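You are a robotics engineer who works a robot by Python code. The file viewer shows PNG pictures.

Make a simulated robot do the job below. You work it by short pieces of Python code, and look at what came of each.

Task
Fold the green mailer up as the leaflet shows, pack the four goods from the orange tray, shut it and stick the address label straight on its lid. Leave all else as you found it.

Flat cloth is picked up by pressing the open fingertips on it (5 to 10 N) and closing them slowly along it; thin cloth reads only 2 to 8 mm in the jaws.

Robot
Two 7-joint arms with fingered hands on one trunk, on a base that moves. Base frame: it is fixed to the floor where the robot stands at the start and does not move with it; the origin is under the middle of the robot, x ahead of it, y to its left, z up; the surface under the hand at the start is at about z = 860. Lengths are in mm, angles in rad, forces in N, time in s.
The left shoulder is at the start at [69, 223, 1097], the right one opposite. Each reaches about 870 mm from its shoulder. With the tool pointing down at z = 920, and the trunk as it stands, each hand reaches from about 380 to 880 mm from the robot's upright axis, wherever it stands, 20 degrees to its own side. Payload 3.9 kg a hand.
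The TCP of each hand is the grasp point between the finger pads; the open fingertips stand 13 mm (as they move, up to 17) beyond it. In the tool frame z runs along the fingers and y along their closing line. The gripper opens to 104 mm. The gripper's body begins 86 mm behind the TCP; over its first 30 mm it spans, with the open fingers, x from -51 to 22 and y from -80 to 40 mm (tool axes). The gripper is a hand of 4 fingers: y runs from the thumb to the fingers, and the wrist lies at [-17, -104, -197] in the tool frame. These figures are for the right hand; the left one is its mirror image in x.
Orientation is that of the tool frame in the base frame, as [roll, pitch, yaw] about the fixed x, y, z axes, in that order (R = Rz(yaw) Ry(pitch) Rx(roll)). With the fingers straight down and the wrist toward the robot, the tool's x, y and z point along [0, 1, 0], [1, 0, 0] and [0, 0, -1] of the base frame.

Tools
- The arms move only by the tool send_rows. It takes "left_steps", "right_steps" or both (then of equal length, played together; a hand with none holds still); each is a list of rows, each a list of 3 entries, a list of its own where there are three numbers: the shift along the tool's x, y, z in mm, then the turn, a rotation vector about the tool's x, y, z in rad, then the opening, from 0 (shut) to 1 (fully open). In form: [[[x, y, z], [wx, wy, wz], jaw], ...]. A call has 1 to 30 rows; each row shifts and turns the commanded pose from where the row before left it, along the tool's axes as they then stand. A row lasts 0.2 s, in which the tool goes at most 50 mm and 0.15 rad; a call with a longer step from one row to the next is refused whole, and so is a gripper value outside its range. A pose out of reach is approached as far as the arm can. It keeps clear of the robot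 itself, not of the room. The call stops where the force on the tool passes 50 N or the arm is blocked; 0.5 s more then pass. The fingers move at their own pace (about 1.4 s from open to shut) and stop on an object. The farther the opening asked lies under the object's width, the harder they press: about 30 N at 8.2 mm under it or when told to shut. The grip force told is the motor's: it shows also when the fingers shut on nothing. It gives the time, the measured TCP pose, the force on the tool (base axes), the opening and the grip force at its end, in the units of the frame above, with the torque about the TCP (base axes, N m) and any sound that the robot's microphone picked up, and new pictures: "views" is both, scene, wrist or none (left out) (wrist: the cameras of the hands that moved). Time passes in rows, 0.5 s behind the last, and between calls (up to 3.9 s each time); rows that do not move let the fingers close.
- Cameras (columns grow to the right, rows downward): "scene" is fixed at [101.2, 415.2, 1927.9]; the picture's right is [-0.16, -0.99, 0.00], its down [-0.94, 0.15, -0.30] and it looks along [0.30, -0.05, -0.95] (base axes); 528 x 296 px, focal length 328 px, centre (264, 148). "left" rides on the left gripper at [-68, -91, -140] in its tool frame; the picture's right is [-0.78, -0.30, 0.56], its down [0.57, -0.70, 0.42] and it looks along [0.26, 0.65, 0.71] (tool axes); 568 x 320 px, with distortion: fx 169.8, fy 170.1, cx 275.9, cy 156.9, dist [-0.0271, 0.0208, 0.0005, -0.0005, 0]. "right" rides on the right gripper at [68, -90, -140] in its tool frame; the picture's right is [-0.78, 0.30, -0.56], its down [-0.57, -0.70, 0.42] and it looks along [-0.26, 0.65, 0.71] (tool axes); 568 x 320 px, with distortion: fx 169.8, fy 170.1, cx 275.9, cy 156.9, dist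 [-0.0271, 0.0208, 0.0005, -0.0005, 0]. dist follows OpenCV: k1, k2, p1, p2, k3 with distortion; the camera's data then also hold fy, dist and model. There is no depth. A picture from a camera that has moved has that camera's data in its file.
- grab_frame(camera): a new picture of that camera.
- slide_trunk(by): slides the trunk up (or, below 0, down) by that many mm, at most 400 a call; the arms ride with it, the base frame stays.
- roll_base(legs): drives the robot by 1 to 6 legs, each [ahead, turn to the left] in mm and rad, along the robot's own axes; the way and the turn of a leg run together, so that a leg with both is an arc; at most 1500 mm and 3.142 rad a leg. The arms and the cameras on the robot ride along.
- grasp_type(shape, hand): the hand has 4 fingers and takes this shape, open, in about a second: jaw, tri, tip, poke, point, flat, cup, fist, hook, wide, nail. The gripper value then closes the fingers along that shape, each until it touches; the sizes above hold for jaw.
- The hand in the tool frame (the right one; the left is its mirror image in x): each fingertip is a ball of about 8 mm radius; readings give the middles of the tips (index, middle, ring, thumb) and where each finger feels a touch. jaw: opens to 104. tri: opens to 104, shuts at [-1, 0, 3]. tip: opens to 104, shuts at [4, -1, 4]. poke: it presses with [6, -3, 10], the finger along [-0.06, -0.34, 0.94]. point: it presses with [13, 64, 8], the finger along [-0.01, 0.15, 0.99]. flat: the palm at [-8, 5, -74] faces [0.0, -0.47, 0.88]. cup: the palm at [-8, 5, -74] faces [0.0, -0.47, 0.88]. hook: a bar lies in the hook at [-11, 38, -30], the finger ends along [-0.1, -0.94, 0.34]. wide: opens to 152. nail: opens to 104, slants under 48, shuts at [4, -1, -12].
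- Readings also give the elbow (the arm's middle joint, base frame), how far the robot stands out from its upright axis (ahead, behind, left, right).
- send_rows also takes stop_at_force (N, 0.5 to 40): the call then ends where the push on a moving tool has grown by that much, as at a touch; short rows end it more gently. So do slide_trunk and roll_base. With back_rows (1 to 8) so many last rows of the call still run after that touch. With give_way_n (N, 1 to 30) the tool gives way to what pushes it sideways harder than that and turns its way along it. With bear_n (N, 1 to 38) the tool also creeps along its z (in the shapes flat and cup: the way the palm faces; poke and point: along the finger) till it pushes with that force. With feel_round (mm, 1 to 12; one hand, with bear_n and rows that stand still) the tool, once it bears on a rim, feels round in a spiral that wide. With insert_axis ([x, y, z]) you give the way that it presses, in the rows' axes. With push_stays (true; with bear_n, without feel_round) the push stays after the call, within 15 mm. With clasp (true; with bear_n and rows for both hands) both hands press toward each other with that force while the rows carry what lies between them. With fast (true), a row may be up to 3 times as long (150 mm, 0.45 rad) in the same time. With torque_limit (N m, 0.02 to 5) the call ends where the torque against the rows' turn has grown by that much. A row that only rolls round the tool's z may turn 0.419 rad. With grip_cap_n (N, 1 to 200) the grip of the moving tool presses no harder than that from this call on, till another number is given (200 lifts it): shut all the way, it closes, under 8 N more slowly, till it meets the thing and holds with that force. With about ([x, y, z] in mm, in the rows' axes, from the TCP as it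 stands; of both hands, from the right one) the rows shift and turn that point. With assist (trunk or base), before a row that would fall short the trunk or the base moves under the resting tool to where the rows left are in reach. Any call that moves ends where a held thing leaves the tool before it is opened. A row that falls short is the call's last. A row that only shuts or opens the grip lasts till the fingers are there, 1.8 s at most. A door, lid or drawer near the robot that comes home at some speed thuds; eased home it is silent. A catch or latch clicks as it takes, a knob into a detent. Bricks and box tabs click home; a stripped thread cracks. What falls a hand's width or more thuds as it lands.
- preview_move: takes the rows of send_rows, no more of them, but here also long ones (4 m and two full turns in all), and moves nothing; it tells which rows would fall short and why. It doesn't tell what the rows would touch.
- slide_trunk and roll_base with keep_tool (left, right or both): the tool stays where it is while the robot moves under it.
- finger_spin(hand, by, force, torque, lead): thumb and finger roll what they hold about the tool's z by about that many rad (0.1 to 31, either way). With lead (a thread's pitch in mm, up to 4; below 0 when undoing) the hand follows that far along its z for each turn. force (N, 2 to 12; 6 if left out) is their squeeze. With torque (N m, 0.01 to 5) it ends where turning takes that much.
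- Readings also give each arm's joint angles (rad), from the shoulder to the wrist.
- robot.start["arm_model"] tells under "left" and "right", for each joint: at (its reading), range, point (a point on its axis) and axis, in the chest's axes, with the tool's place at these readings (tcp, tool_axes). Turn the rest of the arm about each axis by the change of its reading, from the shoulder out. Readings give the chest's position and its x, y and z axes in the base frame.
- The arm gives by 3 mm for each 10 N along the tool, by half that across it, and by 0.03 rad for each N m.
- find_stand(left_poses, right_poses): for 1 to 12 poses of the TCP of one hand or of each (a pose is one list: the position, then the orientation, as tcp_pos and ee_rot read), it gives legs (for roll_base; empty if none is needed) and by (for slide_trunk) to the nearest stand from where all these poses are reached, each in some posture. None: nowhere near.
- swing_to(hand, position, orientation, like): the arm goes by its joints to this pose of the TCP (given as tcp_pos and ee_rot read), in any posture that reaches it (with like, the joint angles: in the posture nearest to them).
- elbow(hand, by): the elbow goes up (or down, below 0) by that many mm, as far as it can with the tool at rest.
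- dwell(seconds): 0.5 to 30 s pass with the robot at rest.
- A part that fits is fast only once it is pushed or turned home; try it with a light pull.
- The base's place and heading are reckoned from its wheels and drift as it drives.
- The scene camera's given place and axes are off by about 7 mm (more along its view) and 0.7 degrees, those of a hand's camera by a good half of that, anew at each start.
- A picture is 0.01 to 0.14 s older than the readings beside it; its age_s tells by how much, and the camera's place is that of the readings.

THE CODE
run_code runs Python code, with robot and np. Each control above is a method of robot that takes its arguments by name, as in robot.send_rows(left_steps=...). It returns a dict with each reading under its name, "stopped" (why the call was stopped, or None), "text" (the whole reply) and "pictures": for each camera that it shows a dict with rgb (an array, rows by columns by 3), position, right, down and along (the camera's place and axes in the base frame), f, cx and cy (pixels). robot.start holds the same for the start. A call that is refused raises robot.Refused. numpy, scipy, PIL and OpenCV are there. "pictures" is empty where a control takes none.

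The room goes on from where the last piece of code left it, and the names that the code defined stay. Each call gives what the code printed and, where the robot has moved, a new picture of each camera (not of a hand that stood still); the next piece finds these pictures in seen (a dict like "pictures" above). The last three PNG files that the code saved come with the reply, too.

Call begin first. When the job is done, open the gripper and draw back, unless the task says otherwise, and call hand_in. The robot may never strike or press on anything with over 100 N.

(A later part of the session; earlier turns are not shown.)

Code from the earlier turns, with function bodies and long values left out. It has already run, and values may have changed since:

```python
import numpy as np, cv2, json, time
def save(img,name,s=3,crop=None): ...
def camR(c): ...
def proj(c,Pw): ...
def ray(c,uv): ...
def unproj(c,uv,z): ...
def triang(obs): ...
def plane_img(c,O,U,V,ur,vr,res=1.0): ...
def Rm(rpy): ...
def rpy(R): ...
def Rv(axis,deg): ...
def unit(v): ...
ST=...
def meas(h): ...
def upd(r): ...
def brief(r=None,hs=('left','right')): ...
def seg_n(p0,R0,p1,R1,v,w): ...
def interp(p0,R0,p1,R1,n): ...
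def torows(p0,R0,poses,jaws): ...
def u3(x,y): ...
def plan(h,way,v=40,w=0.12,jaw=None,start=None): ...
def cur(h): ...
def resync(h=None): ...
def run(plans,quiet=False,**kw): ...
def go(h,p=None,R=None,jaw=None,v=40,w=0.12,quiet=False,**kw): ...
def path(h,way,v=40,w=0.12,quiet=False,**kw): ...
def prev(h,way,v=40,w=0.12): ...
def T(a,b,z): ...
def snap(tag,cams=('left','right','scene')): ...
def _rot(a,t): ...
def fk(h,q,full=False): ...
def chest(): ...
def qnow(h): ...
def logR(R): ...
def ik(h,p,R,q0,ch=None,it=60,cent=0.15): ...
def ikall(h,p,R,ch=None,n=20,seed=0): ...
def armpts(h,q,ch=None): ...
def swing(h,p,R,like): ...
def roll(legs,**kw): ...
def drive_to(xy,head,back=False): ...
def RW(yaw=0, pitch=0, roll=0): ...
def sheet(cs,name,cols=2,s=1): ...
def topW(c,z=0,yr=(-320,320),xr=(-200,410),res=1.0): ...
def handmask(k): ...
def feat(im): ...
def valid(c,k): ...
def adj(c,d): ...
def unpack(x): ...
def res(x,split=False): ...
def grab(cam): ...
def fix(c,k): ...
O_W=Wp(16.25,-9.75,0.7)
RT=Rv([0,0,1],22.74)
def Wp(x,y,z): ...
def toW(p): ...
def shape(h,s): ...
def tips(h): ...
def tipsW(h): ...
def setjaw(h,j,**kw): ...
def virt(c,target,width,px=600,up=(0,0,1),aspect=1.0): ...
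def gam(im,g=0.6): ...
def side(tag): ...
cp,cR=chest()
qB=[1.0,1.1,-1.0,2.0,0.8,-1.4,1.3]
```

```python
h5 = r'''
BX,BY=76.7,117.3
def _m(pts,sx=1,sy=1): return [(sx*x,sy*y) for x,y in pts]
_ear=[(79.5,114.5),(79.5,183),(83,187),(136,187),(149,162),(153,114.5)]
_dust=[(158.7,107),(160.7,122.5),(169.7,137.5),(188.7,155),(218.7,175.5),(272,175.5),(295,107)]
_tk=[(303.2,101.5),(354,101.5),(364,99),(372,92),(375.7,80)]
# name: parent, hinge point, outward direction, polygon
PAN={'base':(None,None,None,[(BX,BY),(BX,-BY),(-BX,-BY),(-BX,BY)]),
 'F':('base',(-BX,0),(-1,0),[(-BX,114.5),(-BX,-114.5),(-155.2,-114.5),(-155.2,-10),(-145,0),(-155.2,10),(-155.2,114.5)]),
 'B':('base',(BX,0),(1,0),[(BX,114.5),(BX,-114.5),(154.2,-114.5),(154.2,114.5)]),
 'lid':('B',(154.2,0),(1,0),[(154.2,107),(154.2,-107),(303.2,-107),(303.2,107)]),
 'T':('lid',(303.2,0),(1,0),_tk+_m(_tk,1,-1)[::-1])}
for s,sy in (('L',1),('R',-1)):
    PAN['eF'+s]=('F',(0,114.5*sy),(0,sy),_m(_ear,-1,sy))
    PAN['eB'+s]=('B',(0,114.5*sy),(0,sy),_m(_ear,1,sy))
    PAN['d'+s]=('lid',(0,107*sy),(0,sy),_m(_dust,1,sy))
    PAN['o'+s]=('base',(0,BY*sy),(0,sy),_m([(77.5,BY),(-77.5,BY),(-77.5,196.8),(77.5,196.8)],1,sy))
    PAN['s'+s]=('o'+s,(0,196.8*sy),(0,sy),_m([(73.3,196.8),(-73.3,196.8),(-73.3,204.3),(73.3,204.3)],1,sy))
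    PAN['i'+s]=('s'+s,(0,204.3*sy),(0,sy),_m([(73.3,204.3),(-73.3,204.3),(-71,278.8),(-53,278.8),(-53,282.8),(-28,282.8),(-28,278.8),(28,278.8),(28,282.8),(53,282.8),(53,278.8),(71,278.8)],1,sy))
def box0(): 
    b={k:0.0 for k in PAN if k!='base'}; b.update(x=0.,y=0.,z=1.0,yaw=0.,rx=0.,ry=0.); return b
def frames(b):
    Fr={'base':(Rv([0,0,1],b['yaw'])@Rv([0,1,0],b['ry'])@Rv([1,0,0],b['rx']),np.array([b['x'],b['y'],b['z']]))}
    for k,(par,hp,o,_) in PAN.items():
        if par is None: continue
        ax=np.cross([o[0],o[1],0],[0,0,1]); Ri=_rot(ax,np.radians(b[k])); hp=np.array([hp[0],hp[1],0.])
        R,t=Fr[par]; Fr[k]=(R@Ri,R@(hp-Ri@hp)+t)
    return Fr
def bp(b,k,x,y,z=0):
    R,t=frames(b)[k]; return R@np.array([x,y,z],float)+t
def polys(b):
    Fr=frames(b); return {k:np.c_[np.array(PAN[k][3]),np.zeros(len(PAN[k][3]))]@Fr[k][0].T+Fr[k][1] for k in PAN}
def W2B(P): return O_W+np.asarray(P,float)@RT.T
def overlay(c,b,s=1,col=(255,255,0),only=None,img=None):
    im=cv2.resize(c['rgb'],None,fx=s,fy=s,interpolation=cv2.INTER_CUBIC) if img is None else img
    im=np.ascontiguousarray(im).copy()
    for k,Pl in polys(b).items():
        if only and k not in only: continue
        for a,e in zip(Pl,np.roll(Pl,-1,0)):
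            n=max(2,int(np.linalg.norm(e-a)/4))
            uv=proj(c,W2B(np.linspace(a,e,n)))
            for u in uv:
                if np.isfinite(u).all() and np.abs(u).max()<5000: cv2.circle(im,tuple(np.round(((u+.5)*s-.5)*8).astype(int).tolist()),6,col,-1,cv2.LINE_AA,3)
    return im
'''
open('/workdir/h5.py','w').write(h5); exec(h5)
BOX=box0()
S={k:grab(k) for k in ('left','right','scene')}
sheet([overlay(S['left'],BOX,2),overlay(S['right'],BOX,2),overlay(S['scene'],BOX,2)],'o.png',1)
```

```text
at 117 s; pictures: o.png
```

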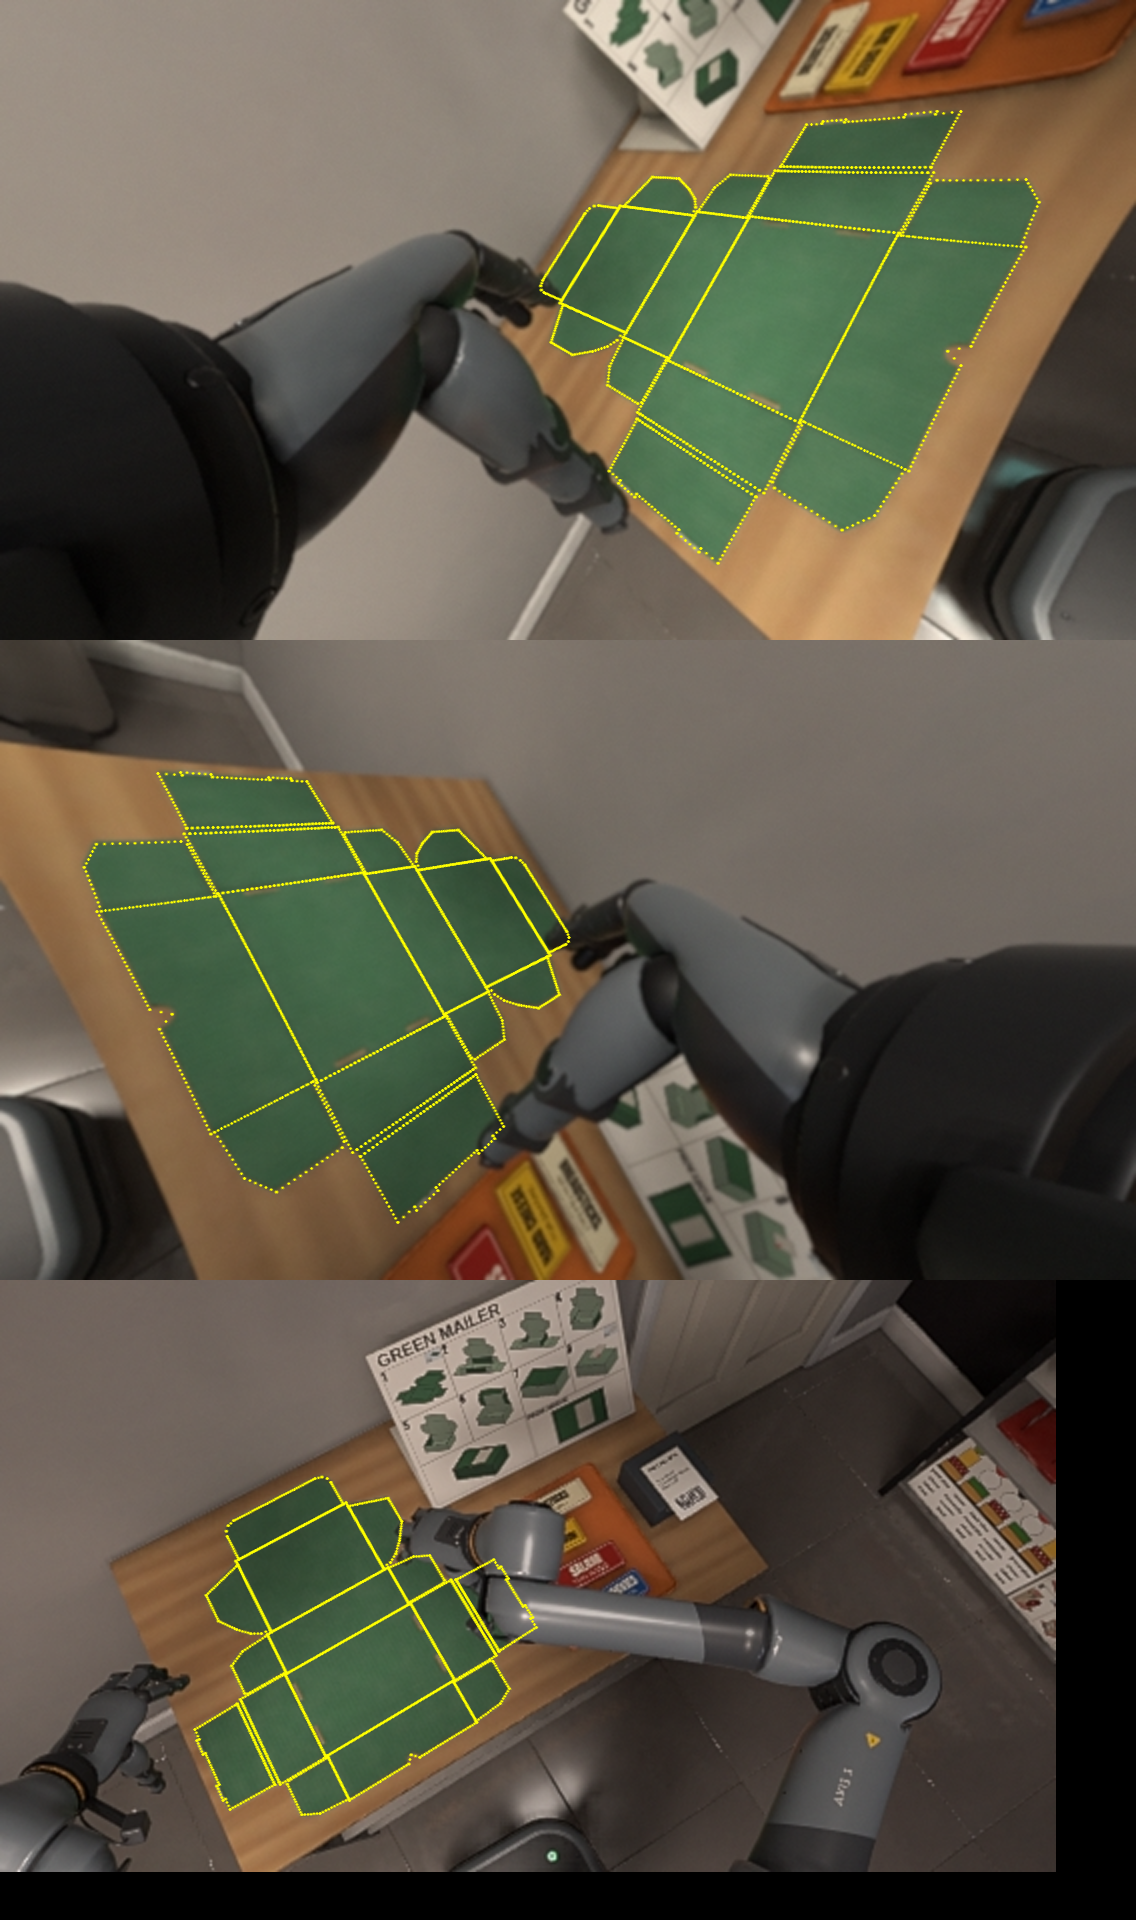

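```python
h6 = r'''
def curW(h):
    p,R=cur(h); return toW(p),R
def Fw(h): return np.array(ST['last'][h+'_contact_force'])@RT
def rep(*hs):
    r=ST['last']
    for h in hs or ('left','right'):
        p,R=meas(h); print('%s W'%h,toW(p).round(1),'F',Fw(h).round(1),'M',(np.array(r[h+'_wrist_torque'])@RT).round(2),'op',r[h+'_opening'],'g',r[h+'_grip_force'],'q',np.round(r[h+'_joint angles'],2))
    if r['stopped']: print('  stopped:',r['stopped'])
    for l in r['text'].split('\n'):
        if any(w in l.lower() for w in ('sound','touch','short','click','thud','heard')) and not l.startswith('stopped'): print('  >>',l)
def chk(h,way,v=40,w=0.12):
    s,poses,jaws=plan(h,way,v,w)
    if len(poses)>30:
        poses=[poses[i] for i in np.unique(np.linspace(0,len(poses)-1,30).round().astype(int))]; jaws=[jaws[-1]]*len(poses)
    t=robot.preview_move(**{h+'_steps':torows(s[0],s[1],poses,jaws)})['text'].split('\n')[0]
    if not t.startswith('every'): raise RuntimeError(t)
def mv(h,*way,v=30,w=0.12,check=True,show=True,**kw):
    """way: (posW or None, R or None[, jaw])"""
    way=[((Wp(*x[0]) if x[0] is not None else None),)+tuple(x[1:]) for x in way]
    if check: chk(h,way,v,w)
    r=run({h:plan(h,way,v,w)},quiet=True,**kw)
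    if show: rep(h)
    return r
def mv2(wl,wr,v=30,w=0.12,check=True,show=True,**kw):
    pl={}
    for h,way in (('left',wl),('right',wr)):
        way=[((Wp(*x[0]) if x[0] is not None else None),)+tuple(x[1:]) for x in way]
        if check: chk(h,way,v,w)
        pl[h]=plan(h,way,v,w)
    r=run(pl,quiet=True,**kw)
    if show: rep()
    return r
def wait(s=0.5): return upd(robot.dwell(seconds=s))
def touch(h,d,F=3,v=2,**kw):
    p,R=curW(h); return mv(h,(p+np.array(d,float),R),v=v,stop_at_force=F,check=False,**kw)
def still(h,n=5,**kw):
    p,R=cur(h); r=run({h:((p,R),[(p,R)]*n,[ST['jaw'][h]]*n)},quiet=True,**kw); rep(h); return r
def look(b=None,cams=('left','right','scene'),s=2,name='o.png',cols=1):
    global S
    S={k:grab(k) for k in cams}
    sheet([overlay(S[k],b,s) if b else cv2.resize(S[k]['rgb'],None,fx=s,fy=s,interpolation=cv2.INTER_CUBIC) for k in cams],name,cols)
    return S
'''
open('/workdir/h6.py','w').write(h6); exec(h6)
mv('left',((5,55,120),RW(-90),0.6),((5,55,30),RW(-90)))
print(tips('left'))
touch('left',(0,0,-25),F=2,v=1.5)
print(tipsW('left')); print(ST['last']['text'])
```

```text
left W [ 5.7 53.2 29.6] F [ 0.2 -0.9  0.4] M [0.04 0.01 0.03] op 64.4 g 0.0 q [ 0.87  0.63 -1.05  1.33  1.6  -0.96 -0.94]
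[[-10.2  38.8   4.6]
 [ 10.4  39.9   4.2]
 [ 32.5  38.1  -0.1]
 [ -0.1 -39.8   3.5]]
left W [ 4.2 55.1 15.9] F [0.4 0.4 1.1] M [-0.04 -0.01  0.01] op 49.9 g 8.1 q [ 0.85  0.61 -1.05  1.3   1.59 -0.95 -0.97]
  stopped: stopped in row 12 (left hand): the force on the tool changed by as much as was asked; the commanded pose now lies on the row's line, as far along as the tool got
  >> left_touch: [[-13.0, 34.3, 13.0], -, -, -]
[[-6.076 22.164 11.428]
 [14.922 20.825 11.364]
 [36.606 16.963 15.89 ]
 [ 4.239 85.037 13.237]]
t: 122.7
left_tcp_pos: [307.1, 694.0, 876.6]
left_ee_rot: [-3.137, -0.002, 0.395]
left_contact_force: [0.2, 0.5, 1.1]
left_wrist_torque: [-0.03, -0.02, 0.01]
left_opening: 49.9
left_grip_force: 8.1
left_shape: jaw
left_fingertips: [[-10.2, 33.0, 4.3], [10.8, 34.3, 4.4], [32.5, 38.1, -0.1], [0.0, -29.9, 2.8]]
left_touch: [[-13.0, 34.3, 13.0], -, -, -]
left_joint angles: [0.85, 0.613, -1.051, 1.297, 1.593, -0.949, -0.972]
left_elbow: [-46.8, 854.2, 1184.8]
right_tcp_pos: [384.8, 471.5, 1150.2]
right_ee_rot: [3.137, -0.001, 2.491]
right_contact_force: [-1.0, -0.9, 0.4]
right_wrist_torque: [-0.02, -0.01, 0.02]
right_opening: 103.9
right_grip_force: 0.1
right_shape: jaw
right_fingertips: [[12.4, 59.6, 3.5], [-10.7, 60.0, 2.7], [-35.0, 60.3, 0.1], [0.4, -59.3, 0.8]]
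right_joint angles: [0.892, 1.316, -0.819, 2.101, 1.26, -1.026, 0.452]
right_elbow: [160.6, 73.3, 1313.4]
left joints allow a turn about the tool's z of: [0.698, -3.316]
trunk travel left (down, up): [-777.0, 163.0]
robot x, y, heading: [-221.5, 435.4, 0.35]
stands out: [664.0, 241.0, 410.0, 541.0]
chest position: [-221.1, 437.2, 1325.2]
chest axes: [[0.9386, 0.3451, 0.0], [-0.3451, 0.9386, -0.0001], [0.0, 0.0001, 1.0]]
stopped in row 12 (left hand): the force on the tool changed by as much as was asked; the commanded pose now lies on the row's line, as far along as the tool got
at 123 s; pictures: scene, left
```

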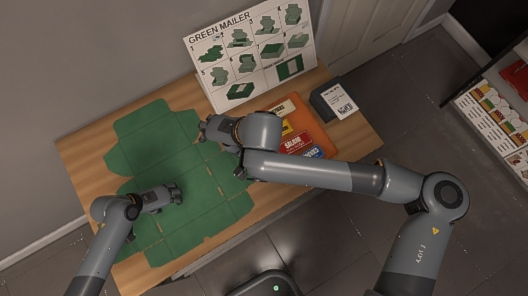

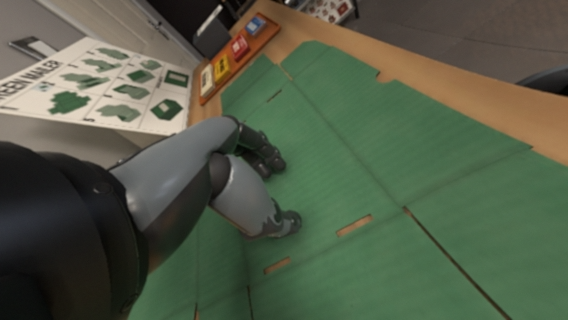

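```python
mv('left',((4,55,35),RW(-90)),v=10,show=False)
setjaw('left',0); rep('left'); print(tips('left'))
mv('left',((-5,50,24),RW(-90)),v=10,show=False)
touch('left',(0,0,-20),F=2,v=1.5); print(tipsW('left'))
still('left',6,bear_n=10,push_stays=True); print(tipsW('left'))
# right hand: nail shape, over the table strip before the front wall
shape('right','nail'); setjaw('right',0.45)
mv('right',((-140,-60,120),RW(0,0)))
print(tips('right'))
look(BOX)
```

```text
left W [ 3.6 54.  14.6] F [-1.1 -0.6  0.9] M [0.   0.   0.01] op 14.6 g 0.0 q [ 0.85  0.62 -1.04  1.32  1.59 -0.96 -0.95]
[[ -8.1  11.4   3.2]
 [ 10.9  12.    3.9]
 [ 31.9  13.3  -0.1]
 [  0.2 -19.9   2.7]]
left W [-4.8 49.6 15.4] F [ 0.1 -0.6  1.6] M [ 0.01 -0.02  0.02] op 0.1 g 30.2 q [ 0.84  0.64 -1.05  1.37  1.57 -0.95 -0.92]
  stopped: stopped in row 9 (left hand): the force on the tool changed by as much as was asked; the commanded pose now lies on the row's line, as far along as the tool got
[[-12.267  47.274  11.872]
 [  5.732  46.541  11.824]
 [ 25.216  44.393  16.077]
 [ -2.968  51.348  15.11 ]]
left W [-4.  49.1 13.8] F [ 0.2  0.7 10.5] M [-0.03  0.13  0.03] op 0.1 g 30.3 q [ 0.83  0.63 -1.04  1.35  1.57 -0.95 -0.93]
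[[-11.571  45.894  10.593]
 [  6.529  46.113  10.229]
 [ 26.023  44.046  14.473]
 [ -2.183  50.912  13.499]]
right W [-138.2  -57.7  117.7] F [ 0.4 -0.3  0. ] M [ 0.02 -0.01 -0.02] op 46.6 g 0.0 q [ 0.61  0.88 -1.24  2.29  0.18 -1.46  1.46]
[[  9.7  30.  -12.1]
 [-10.9  -2.8 -45.1]
 [-30.4  -7.5 -53.4]
 [  1.7 -31.6 -13.3]]
at 136 s; pictures: scene, right, left, o.png
```

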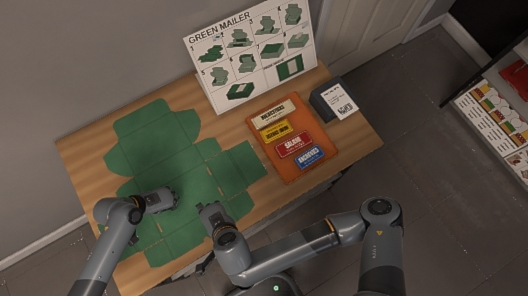

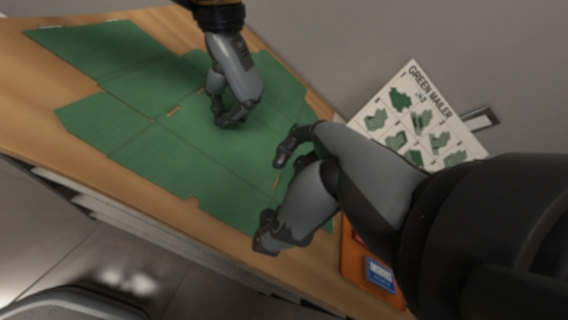

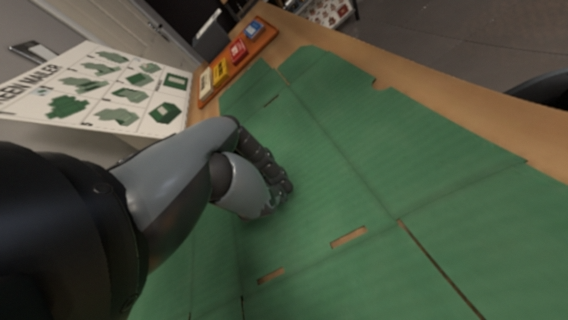

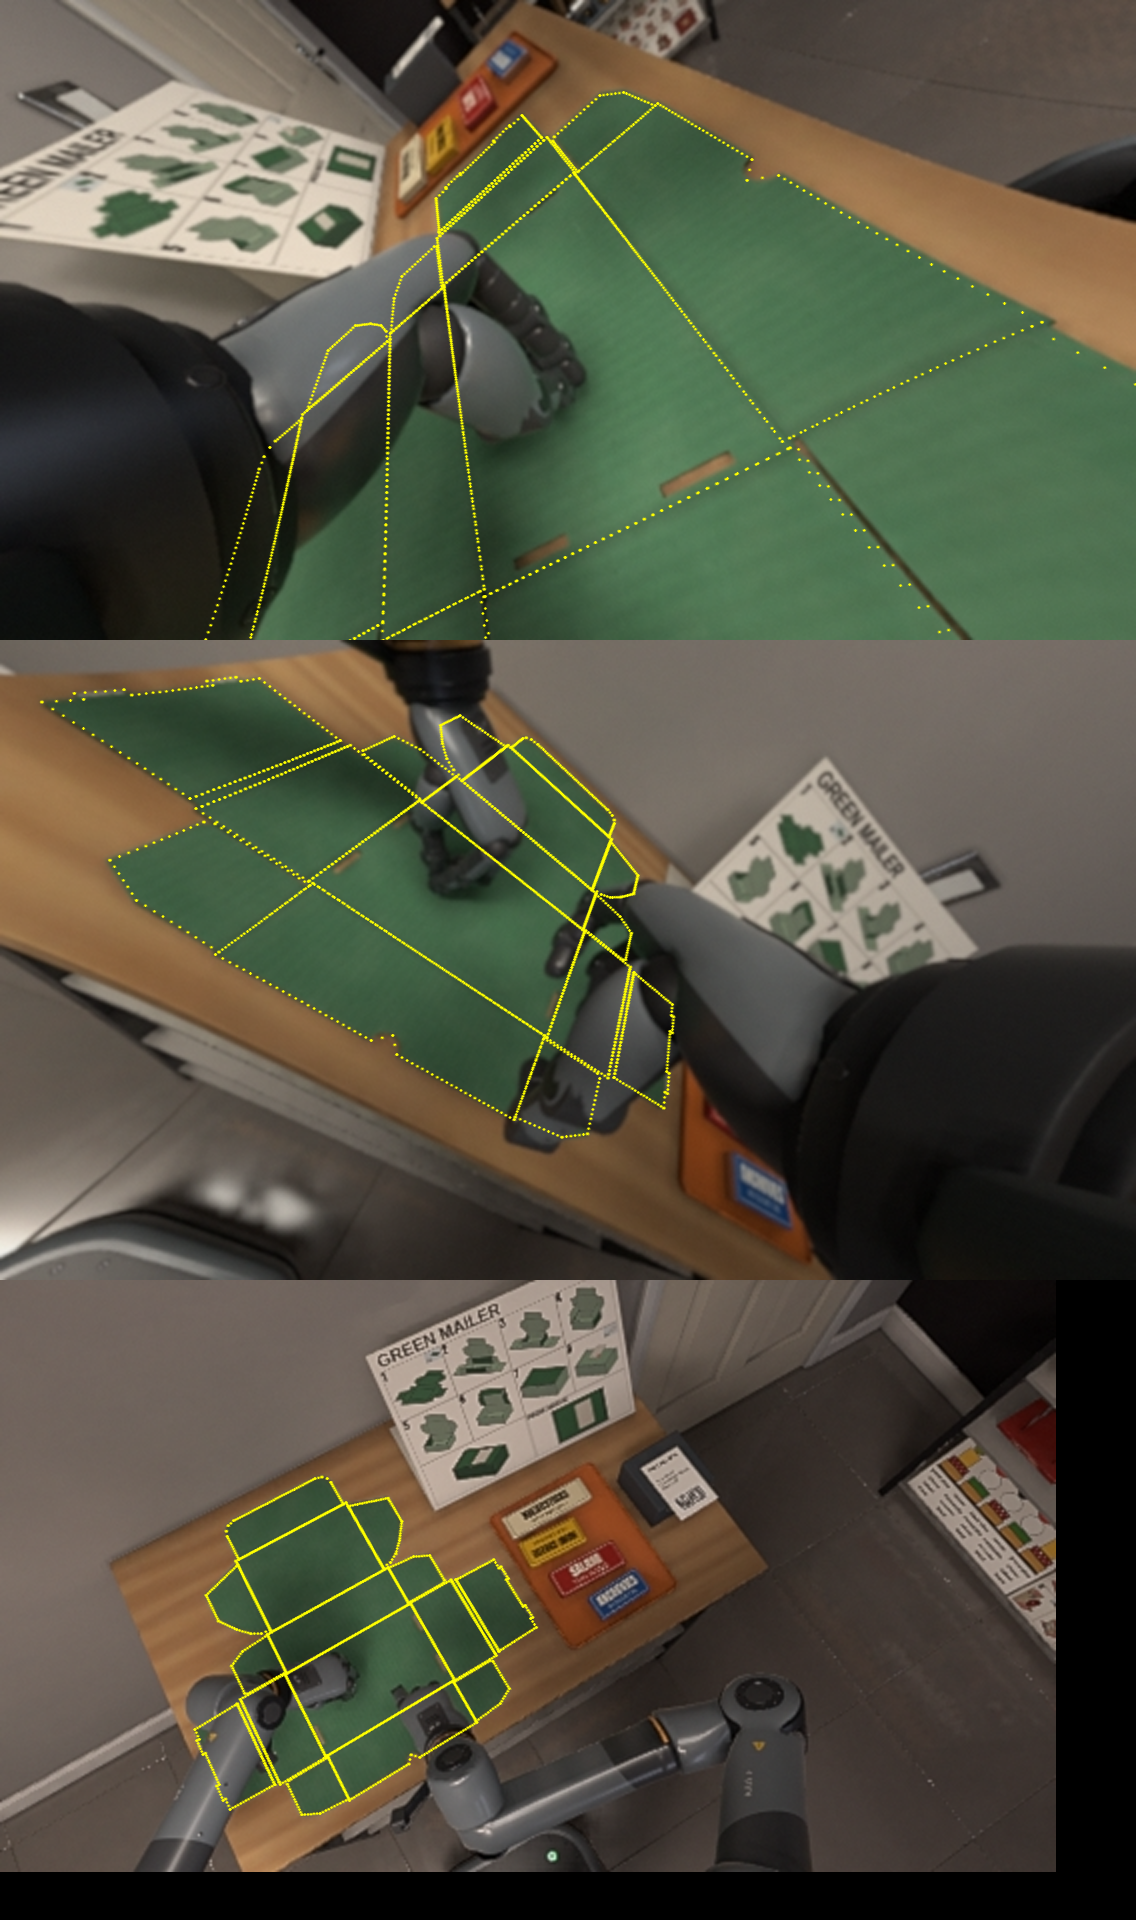

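```python
h6=h6.replace("    if show: rep(h)\n","    if show or r['stopped']: rep(h)\n").replace("    if show: rep()\n","    if show or r['stopped']: rep()\n"); exec(h6); open('/workdir/h6.py','w').write(h6)
def at(PW,R,pt): return (np.asarray(PW,float)-RT.T@R@np.asarray(pt,float),R)
th=tips('right')[3].copy()
Rn=RW(0,6)
mv('right',at((-170,-55,40),Rn,th),at((-170,-55,22),Rn,th),v=25)
touch('right',(0,0,-20),F=1.5,v=1); print(tipsW('right'))
wait(); rep(); print(tipsW('right'))
c=grab('left'); c2=grab('right')
sheet([virt(c,Wp(-155,-55,10),140,600),virt(c2,Wp(-155,-55,10),140,600)],'o.png')
```

```text
right W [-133.2  -53.6   12.1] F [ 0.1 -0.7  0.6] M [-0.04 -0.02  0.03] op 46.6 g 0.0 q [ 0.5   0.79 -1.41  2.   -0.17 -1.23  1.61]
right W [-135.3  -54.5   -2.7] F [ 0.2 -0.3  1. ] M [-0.    0.02 -0.01] op 46.5 g 0.0 q [ 0.49  0.78 -1.41  1.96 -0.19 -1.2   1.62]
  stopped: stopped in row 15 (right hand): the force on the tool changed by as much as was asked; the commanded pose now lies on the row's line, as far along as the tool got
[[-106.775  -44.759   12.495]
 [-142.864  -65.37    41.854]
 [-148.406  -84.872   49.612]
 [-168.156  -52.778    7.195]]
left W [-3.9 49.1 13.8] F [-1.1  0.8 10.6] M [-0.06  0.11  0.  ] op 0.1 g 29.5 q [ 0.83  0.63 -1.04  1.36  1.57 -0.95 -0.93]
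right W [-135.1  -54.9   -1.6] F [ 0.7 -0.3  0. ] M [0.   0.03 0.02] op 46.5 g 0.0 q [ 0.48  0.78 -1.41  1.96 -0.19 -1.2   1.62]
  >> right_touch: [-, -, -, [2.1, -35.0, -4.2]]
[[-106.522  -45.19    13.595]
 [-142.611  -65.801   42.954]
 [-148.153  -85.303   50.712]
 [-167.903  -53.209    8.295]]
at 141 s; pictures: scene, right, o.png
```

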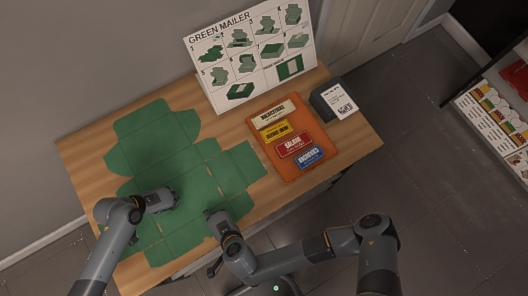

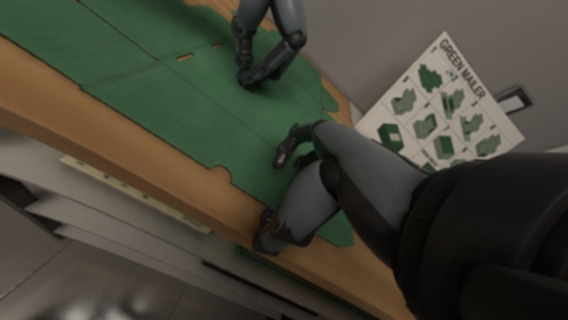

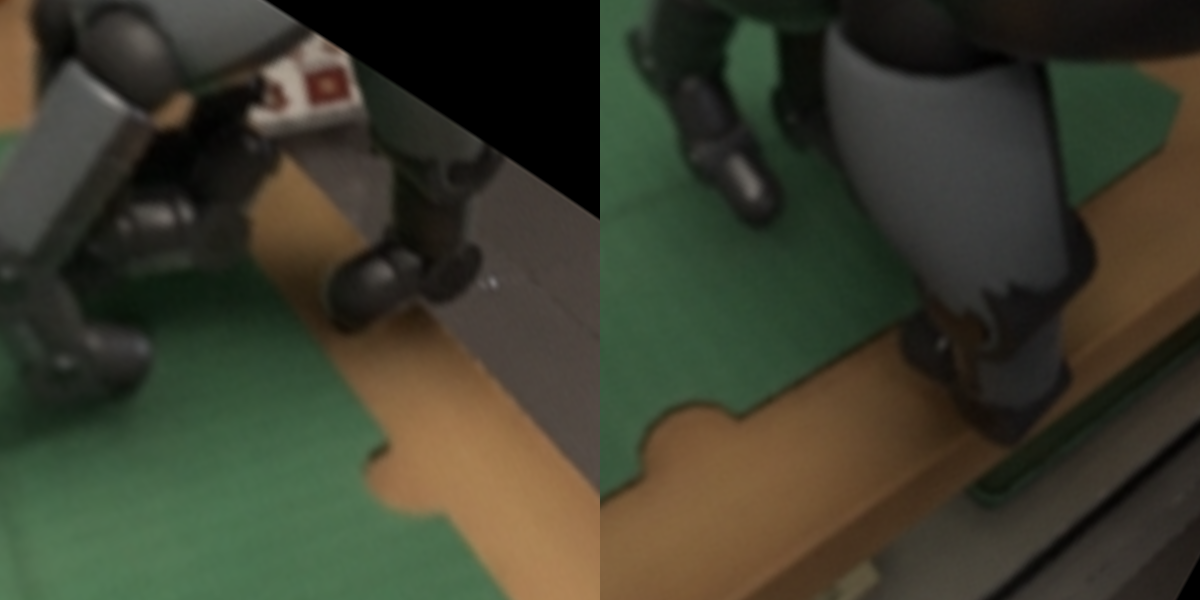

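```python
def tch(h):
    t=ST['last'].get(h+'_touch'); return t
p0,_=curW('right')
Rn=RW(0,3)
tp=tipsW('right')[3]; tp[2]=7.6
for k in range(0,9):
    r=mv('right',at(tp+[2.5*k,0,0],Rn,th),v=3,check=False,show=False)
    print(k,tipsW('right')[3],Fw('right').round(1),Fw('left').round(1),tch('right'),r['right_opening'])
    if r['stopped'] or Fw('right')[0]<-5: break
c=grab('left'); c2=grab('right')
sheet([virt(c,Wp(-155,-55,10),140,600),virt(c2,Wp(-155,-55,10),140,600)],'o.png')
```

```text
0 [-167.866  -53.714    9.161] [ 0.  -0.2  3.9] [ 0.   0.1 11.1] [[14.0, 25.3, -3.9], None, None, [4.0, -29.1, -4.5]] 47.0
1 [-166.491  -54.832    8.861] [-1.  -0.3  4.3] [ 0.1 -0.7  9.6] [[13.1, 24.8, -4.0], None, None, [4.0, -28.7, -3.7]] 46.9
2 [-163.532  -55.084    8.259] [-2.2 -1.1  5.7] [ 0.7 -1.1  9.1] [[14.7, 25.7, -2.5], None, None, [5.6, -27.5, -3.0]] 46.2
3 [-161.494  -55.395    8.959] [-2.   0.2  2.7] [ 0.7  0.2 10. ] [[14.0, 26.0, -3.3], None, None, [0.6, -26.9, -3.6]] 47.0
4 [-161.612  -55.371    8.087] [-5.1  0.1  5.1] [1.4 0.5 8.2] [[14.2, 26.2, -3.8], None, None, [-1.4, -26.7, -3.8]] 47.8
at 144 s; pictures: scene, right, o.png
```

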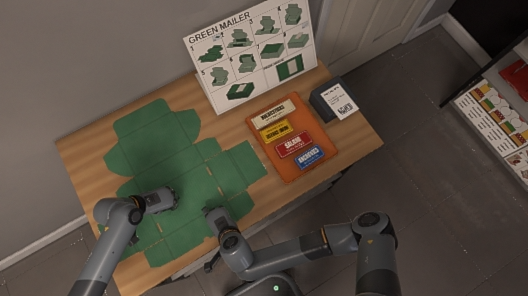

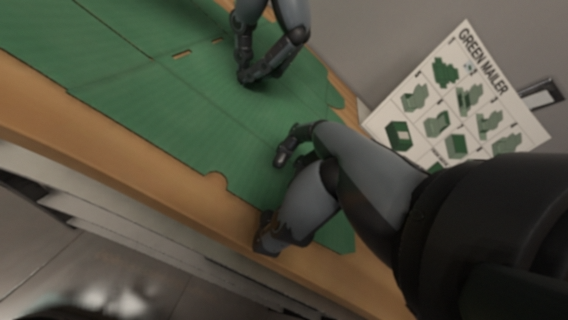

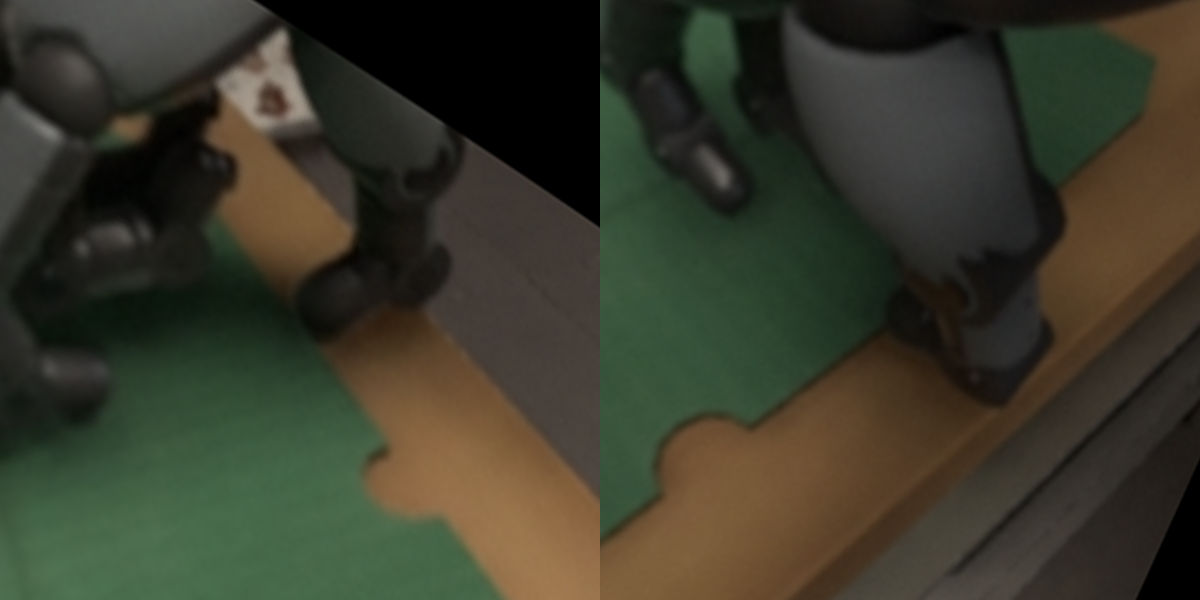

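```python
nl=np.array([1.5,-26.7,-3.8])
p,R=curW('right'); n0=p+RT.T@R@nl; print(n0, meas('right'))
rad=-BX-n0[0]-0.5
way=[at((-BX-rad*np.cos(np.radians(a)),n0[1],n0[2]+rad*np.sin(np.radians(a))),RW(0,pt),nl) for a,pt in ((1.5,5),(3,7),(6,9),(9,10))]
for w_ in way:
    mv('right',w_,v=1.5,w=0.02,check=False,show=False); print(tipsW('right')[3],Fw('right').round(1),Fw('left').round(1),tch('right'),ST['last']['right_opening'])
c=grab('left'); c2=grab('right')
sheet([virt(c,Wp(-155,-55,10),160,700),virt(c2,Wp(-155,-55,10),160,700)],'o.png')
```

```text
[-152.512  -53.409   -1.631] (array([227.8, 541. , 858.5]), array([[-0.39 ,  0.92 ,  0.049],
       [ 0.921,  0.389,  0.024],
       [ 0.003,  0.055, -0.999]]))
[-161.018  -56.778    7.099] [-5.2 -1.7  2.6] [1.9 0.8 9.4] [None, None, None, [-2.2, -27.0, -4.3]] 48.4
[-160.501  -54.593    9.177] [-3.4 -1.4  0.1] [1.2 0.4 9.3] [None, None, None, [-4.0, -25.6, -4.3]] 46.9
[-159.548  -54.481   13.517] [-4.2 -1.4 -2. ] [1.4 0.4 9.2] [None, None, None, [-4.0, -25.4, -5.1]] 47.1
[-156.58   -54.822   15.597] [ 0.1  0.9 -0.7] [0.1 0.8 9.7] None 46.5
at 148 s; pictures: scene, right, o.png
```

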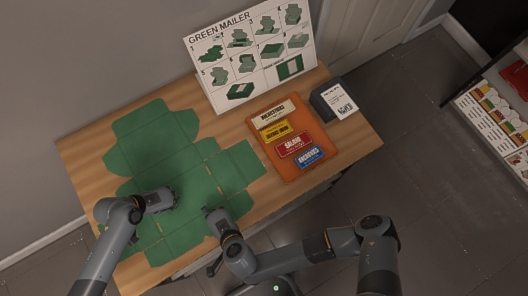

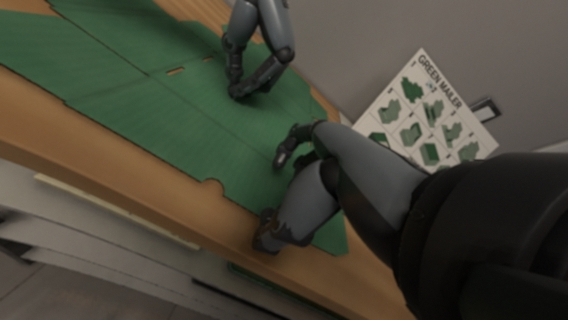

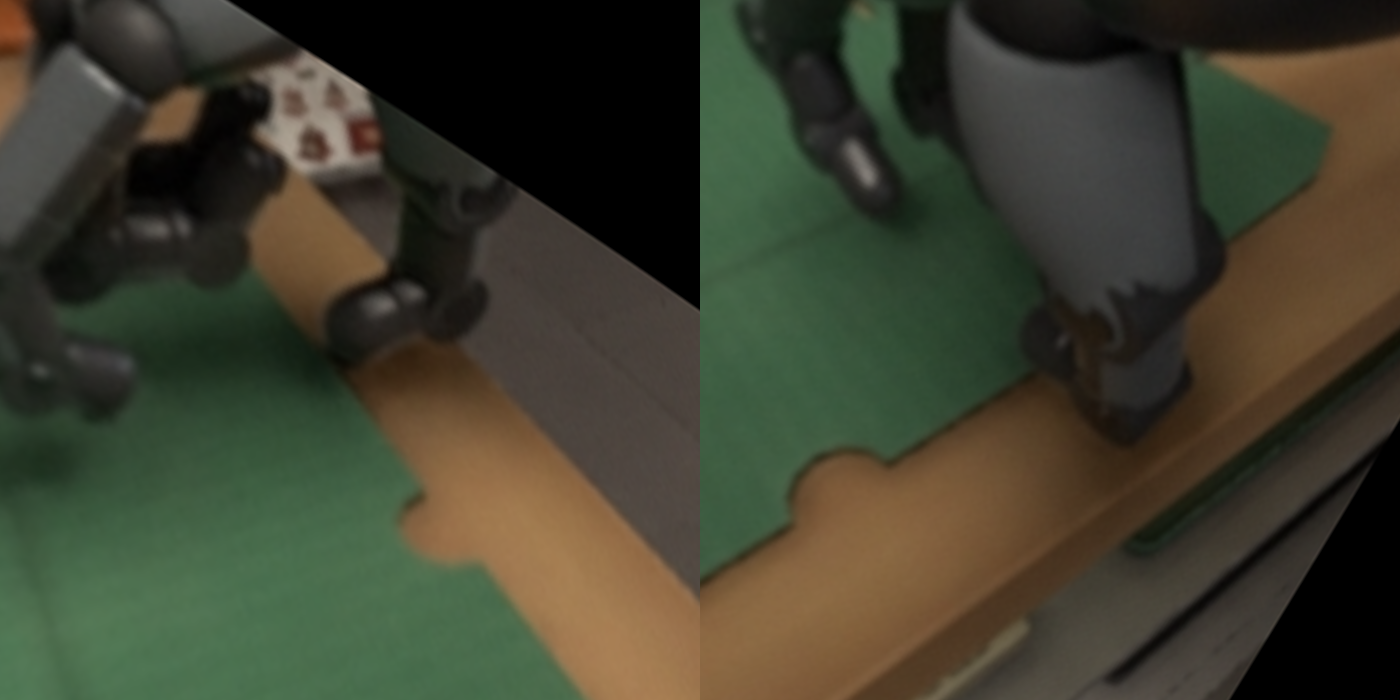

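```python
p,R=curW('right'); mv('right',(p+[-10,0,30],R),((-90,-160,150),RW(25)),v=25)
def ikpath(h,poses,ch,n=12):
    best=[]
    for q,mg in ikall(h,Wp(*poses[0][0]),poses[0][1],ch,n=n):
        q0=q.copy(); m=mg; ok=True
        for p,R in poses[1:]:
            q,e,ea,mg=ik(h,Wp(*p),R,q,ch,it=25); m=min(m,mg)
            if e>1 or ea>.01: ok=False;break
        if ok: best.append((m,q0,q))
    return sorted(best,key=lambda o:-o[0])
def earpose(b,al,up=-1,loc=(135,165),tilt=0):
    b=dict(b); b['B']=al; R,t=frames(b)['B']
    z=np.array([0,-1,0.]); y=np.array([0,0,up*1.]); Rt=np.c_[np.cross(y,z),y,z]
    return (R@np.array([loc[0],loc[1],0])+t, RT@R@Rt)
cp,cR=chest()
for psi,bx,by in ((90,-48,60),(60,-90,120),(45,-100,140)):
    b=box0(); b.update(x=bx,y=by,yaw=psi)
    for back in (100,200):
        for dzc in (-150,0):
            ch=(cp+RT@[-back,0,dzc],cR)
            o=ikpath('left',[earpose(b,a) for a in range(0,131,26)],ch,8)
            print(psi,back,dzc,earpose(b,0)[0].round(),[(round(m,2),a.round(1),e.round(1)) for m,a,e in o[:2]])
```

```text
right W [ -91.7 -161.7  150.9] F [ 0.3 -0.1 -0.4] M [ 0.02 -0.01  0.01] op 47.2 g 0.1 q [ 0.8   1.42 -1.25  2.3   0.67 -0.77  0.95]
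90 100 -150 [-213.  195.    1.] []
90 100 0 [-213.  195.    1.] [(np.float64(0.03), array([-0.3,  0.6, -0.8,  1.8, -0.8, -0.7, -1.7]), array([-0.1,  0. , -0.7,  0.9, -2.1, -1.6, -3. ]))]
90 200 -150 [-213.  195.    1.] []
90 200 0 [-213.  195.    1.] [(np.float64(0.11), array([ 0. ,  0.6, -0.8,  1.6, -0.6, -0.7, -1.8]), array([ 0.4,  0.1, -1.3,  0.6, -1.3, -1.8, -2.9]))]
60 100 -150 [-165.  319.    1.] [(np.float64(0.31), array([-0.4,  0.5,  0.3,  1.9, -1.9,  1. , -0.9]), array([-0.5,  0.6, -0.2,  1.9, -2.3, -0.8, -2.5])), (np.float64(0.29), array([-0.5,  0.9,  0.1,  1.9, -1.7,  0.6, -0.7]), array([-0.5,  0.6, -0.2,  1.9, -2.3, -0.8, -2.5]))]
60 100 0 [-165.  319.    1.] [(np.float64(0.57), array([-0.3,  0.7, -0.1,  1.5, -1.4,  0.5, -1.3]), array([-0.2,  0.6, -0.7,  1.2, -2.2, -1.2, -2.4])), (np.float64(0.52), array([-0.2,  1. , -0.6,  1.6, -0.5,  0.1, -1.9]), array([-0.1,  0.7, -0.8,  1.2, -2.1, -1.3, -2.5]))]
60 200 -150 [-165.  319.    1.] [(np.float64(0.3), array([ 0.2,  1.4, -0.8,  1.7, -0.8,  0.1, -1.1]), array([ 0.6,  1.2, -1.5,  1.6, -1.3, -1.5, -2.7])), (np.float64(0.29), array([ 0.3,  1.5, -1. ,  1.8, -0.1,  0. , -1.7]), array([ 0.5,  1.1, -1.4,  1.6, -1.4, -1.4, -2.7]))]
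60 200 0 [-165.  319.    1.] [(np.float64(0.63), array([-0. ,  0.3,  0.2,  1.2, -1.9,  0.8, -1.3]), array([ 0.1,  0.6, -0.7,  1. , -2.1, -1.2, -2.4])), (np.float64(0.58), array([ 0.2,  1. , -0.8,  1.3, -0.4,  0.1, -1.9]), array([ 0.2,  0.7, -1. ,  0.9, -1.9, -1.3, -2.4]))]
45 100 -150 [-121.  352.    1.] [(np.float64(0.62), array([-0.2,  1. , -0.1,  1.6, -1.2,  0.8, -1.3]), array([-0.3,  1.1, -0.5,  1.7, -2.1, -1. , -2.2]))]
45 100 0 [-121.  352.    1.] []
45 200 -150 [-121.  352.    1.] [(np.float64(0.82), array([ 0.3,  1.2, -0.6,  1.2, -0.9,  0.7, -1.4]), array([ 0.1,  1.1, -0.7,  1.4, -2. , -1. , -2.2])), (np.float64(0.79), array([ 0.2,  0.6,  0.2,  1.2, -1.7,  1.2, -1.3]), array([ 0.1,  1.1, -0.6,  1.4, -2.1, -0.9, -2.2]))]
45 200 0 [-121.  352.    1.] []
at 150 s; pictures: scene, right
```

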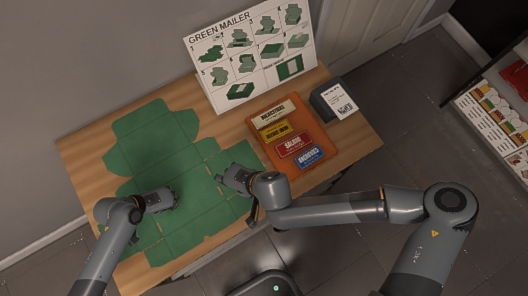

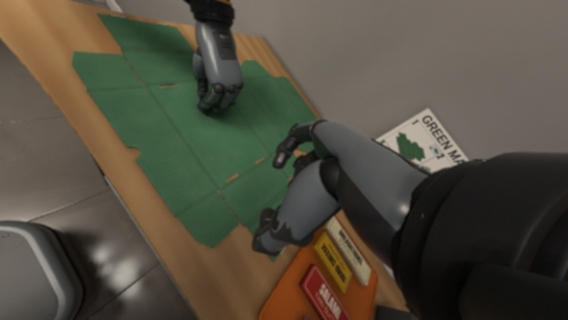

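```python
resync('left'); p,R=curW('left'); print(p)
mv('left',(p+[-70,0,0],R),v=6,bear_n=7,check=False)
p,R=curW('left')
mv('left',(p+[0,0,40],R),((-20,190,220),RW(-30)),v=25)
mv('right',((-20,-170,220),RW(30)))
BOX['x']=-70
look(BOX)
```

```text
[-3.735 49.441 14.4  ]
left W [-72.6  49.8  14.7] F [ 2.8 -0.2  8.1] M [-0.04 -0.   -0.04] op 0.1 g 30.1 q [ 0.71  0.78 -1.08  1.7   1.42 -0.87 -0.73]
left W [-22.4 191.1 216.3] F [-0.   0.4  0.3] M [ 0.01 -0.02 -0.01] op 0.1 g 30.2 q [ 0.59  1.29 -0.72  2.18  1.02 -1.    0.55]
right W [ -21.2 -171.4  222.6] F [-0.3  0.4  0.1] M [ 0.    0.01 -0.03] op 47.2 g 0.1 q [ 1.04  1.38 -1.19  2.14  1.13 -0.8   0.6 ]
at 158 s; pictures: scene, right, left, o.png
```

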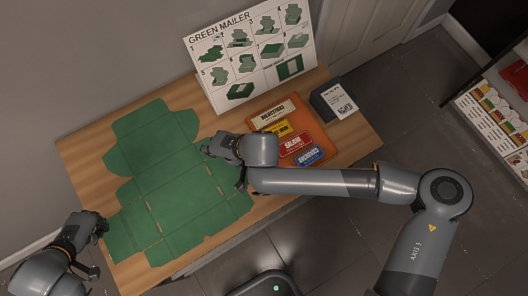

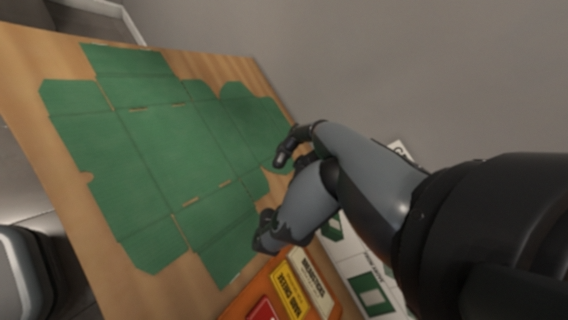

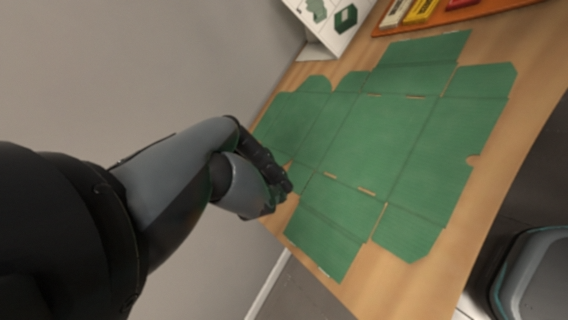

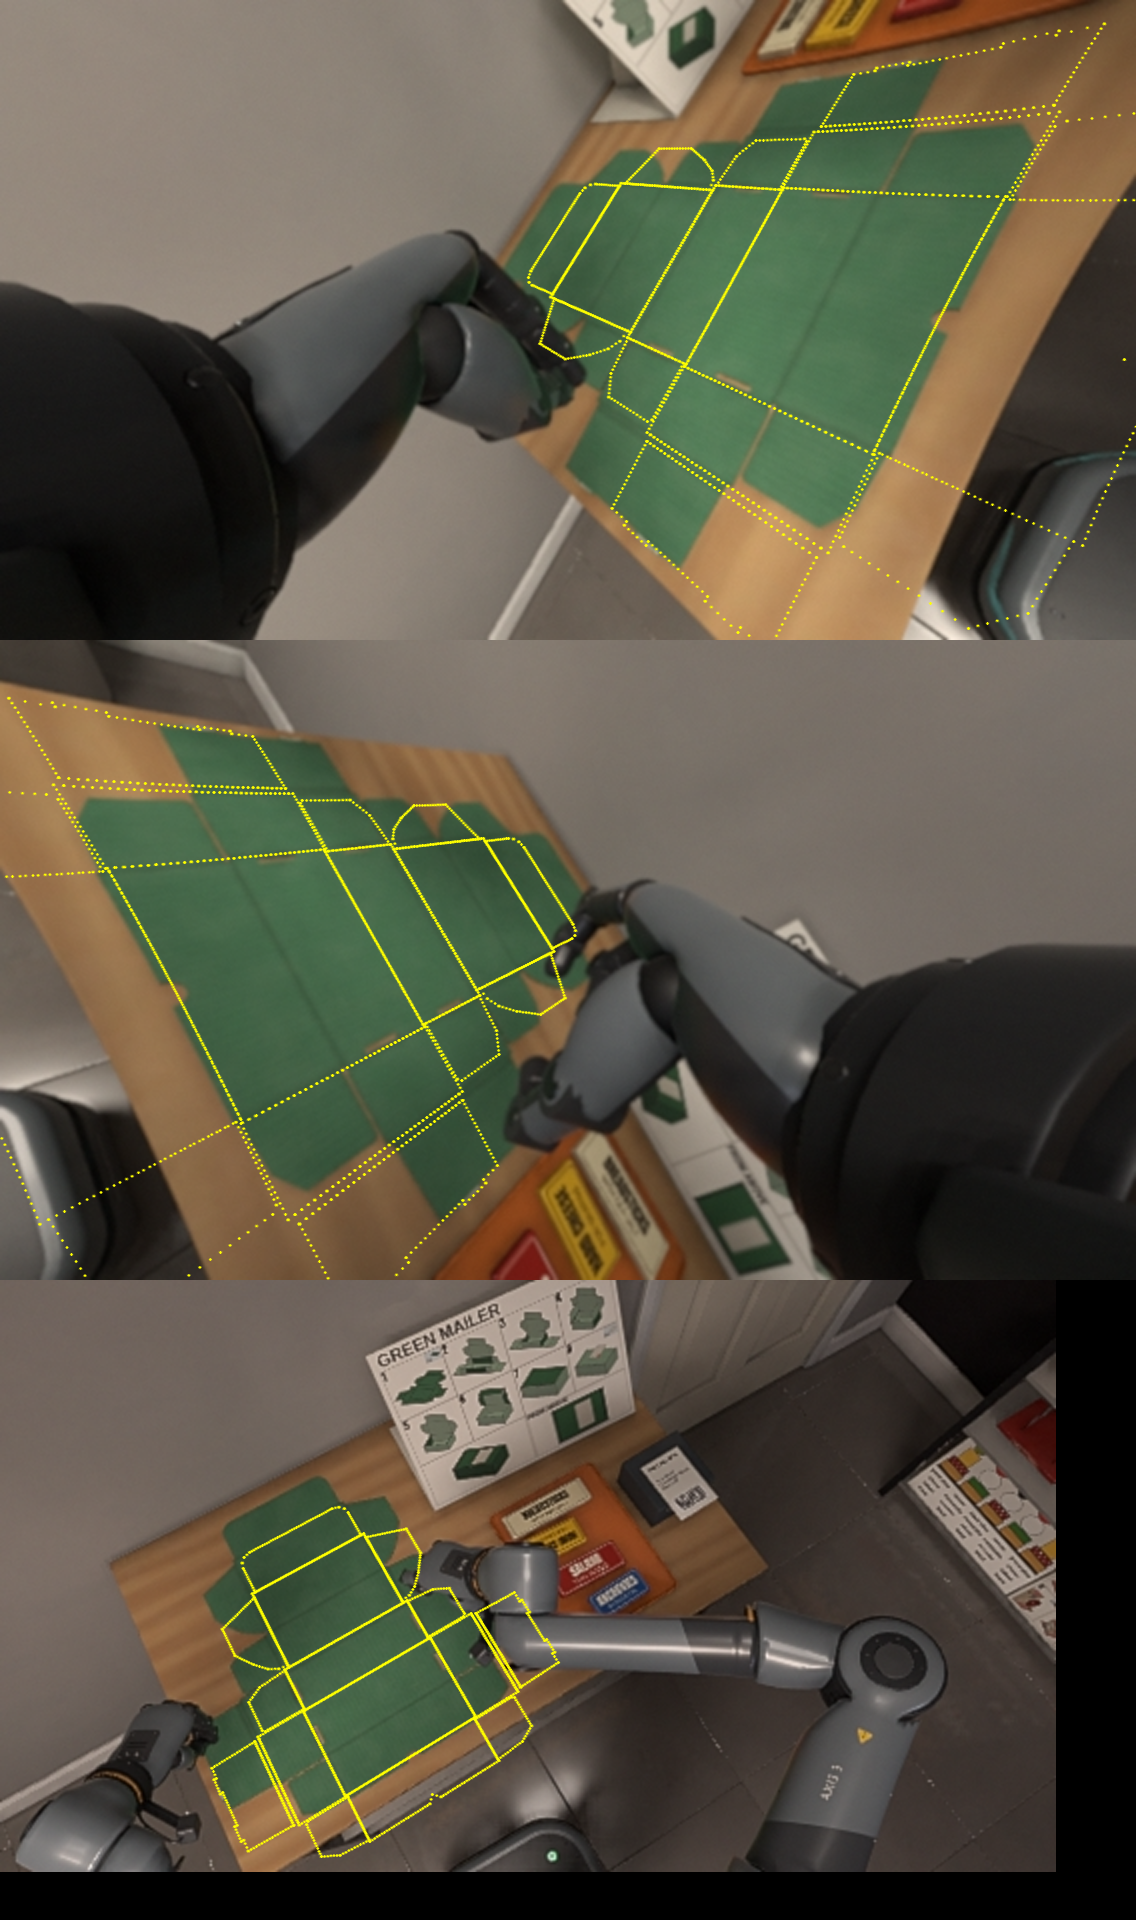

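```python
BOX['x']=0
setjaw('left',1.0); print(tips('left'))
mv('right',((-20,-260,260),RW(30)),show=False)
Rh=RW(-90,-1)
mv('left',((20,0,120),Rh),((20,0,24),Rh),show=False)
touch('left',(0,0,-20),F=2,v=1.5); print(tipsW('left'))
still('left',4,bear_n=8)
p,R=curW('left')
mv('left',(p+[-30,0,0],R),v=5,bear_n=8,check=False)
look(BOX,('right','scene'))
```

```text
[[-12.5  58.8   3.1]
 [ 10.4  59.9   3.9]
 [ 33.9  59.7   0.4]
 [ -0.3 -59.9   0.3]]
left W [17.9  0.  15.3] F [-0.7  0.1 -0.2] M [-0.06  0.02  0.03] op 96.4 g 0.1 q [ 0.93  0.45 -1.03  1.14  1.54 -0.99 -0.93]
  stopped: stopped in row 4 (left hand): the force on the tool changed by as much as was asked; the commanded pose now lies on the row's line, as far along as the tool got
  >> left_touch: [-, [15.5, 62.2, 12.4], -, -]
[[  5.294 -58.71   11.539]
 [ 28.181 -59.842  10.472]
 [ 51.718 -59.734  13.716]
 [ 17.765  59.918  15.817]]
left W [17.6 -0.2 14.6] F [0.8 1.4 7.9] M [-0.46 -0.1   0.07] op 95.5 g 0.0 q [ 0.92  0.45 -1.03  1.14  1.54 -0.98 -0.94]
  >> left_touch: [-, [12.7, 62.8, 11.6], -, -]
left W [-9.7 -1.5 14.4] F [ 2.3 -2.   7.1] M [-0.5  -0.11  0.2 ] op 96.2 g 0.0 q [ 0.85  0.52 -1.05  1.33  1.48 -0.94 -0.83]
  >> left_touch: [-, [11.0, 64.0, 12.5], -, -]
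at 171 s; pictures: scene, right, left, o.png
```

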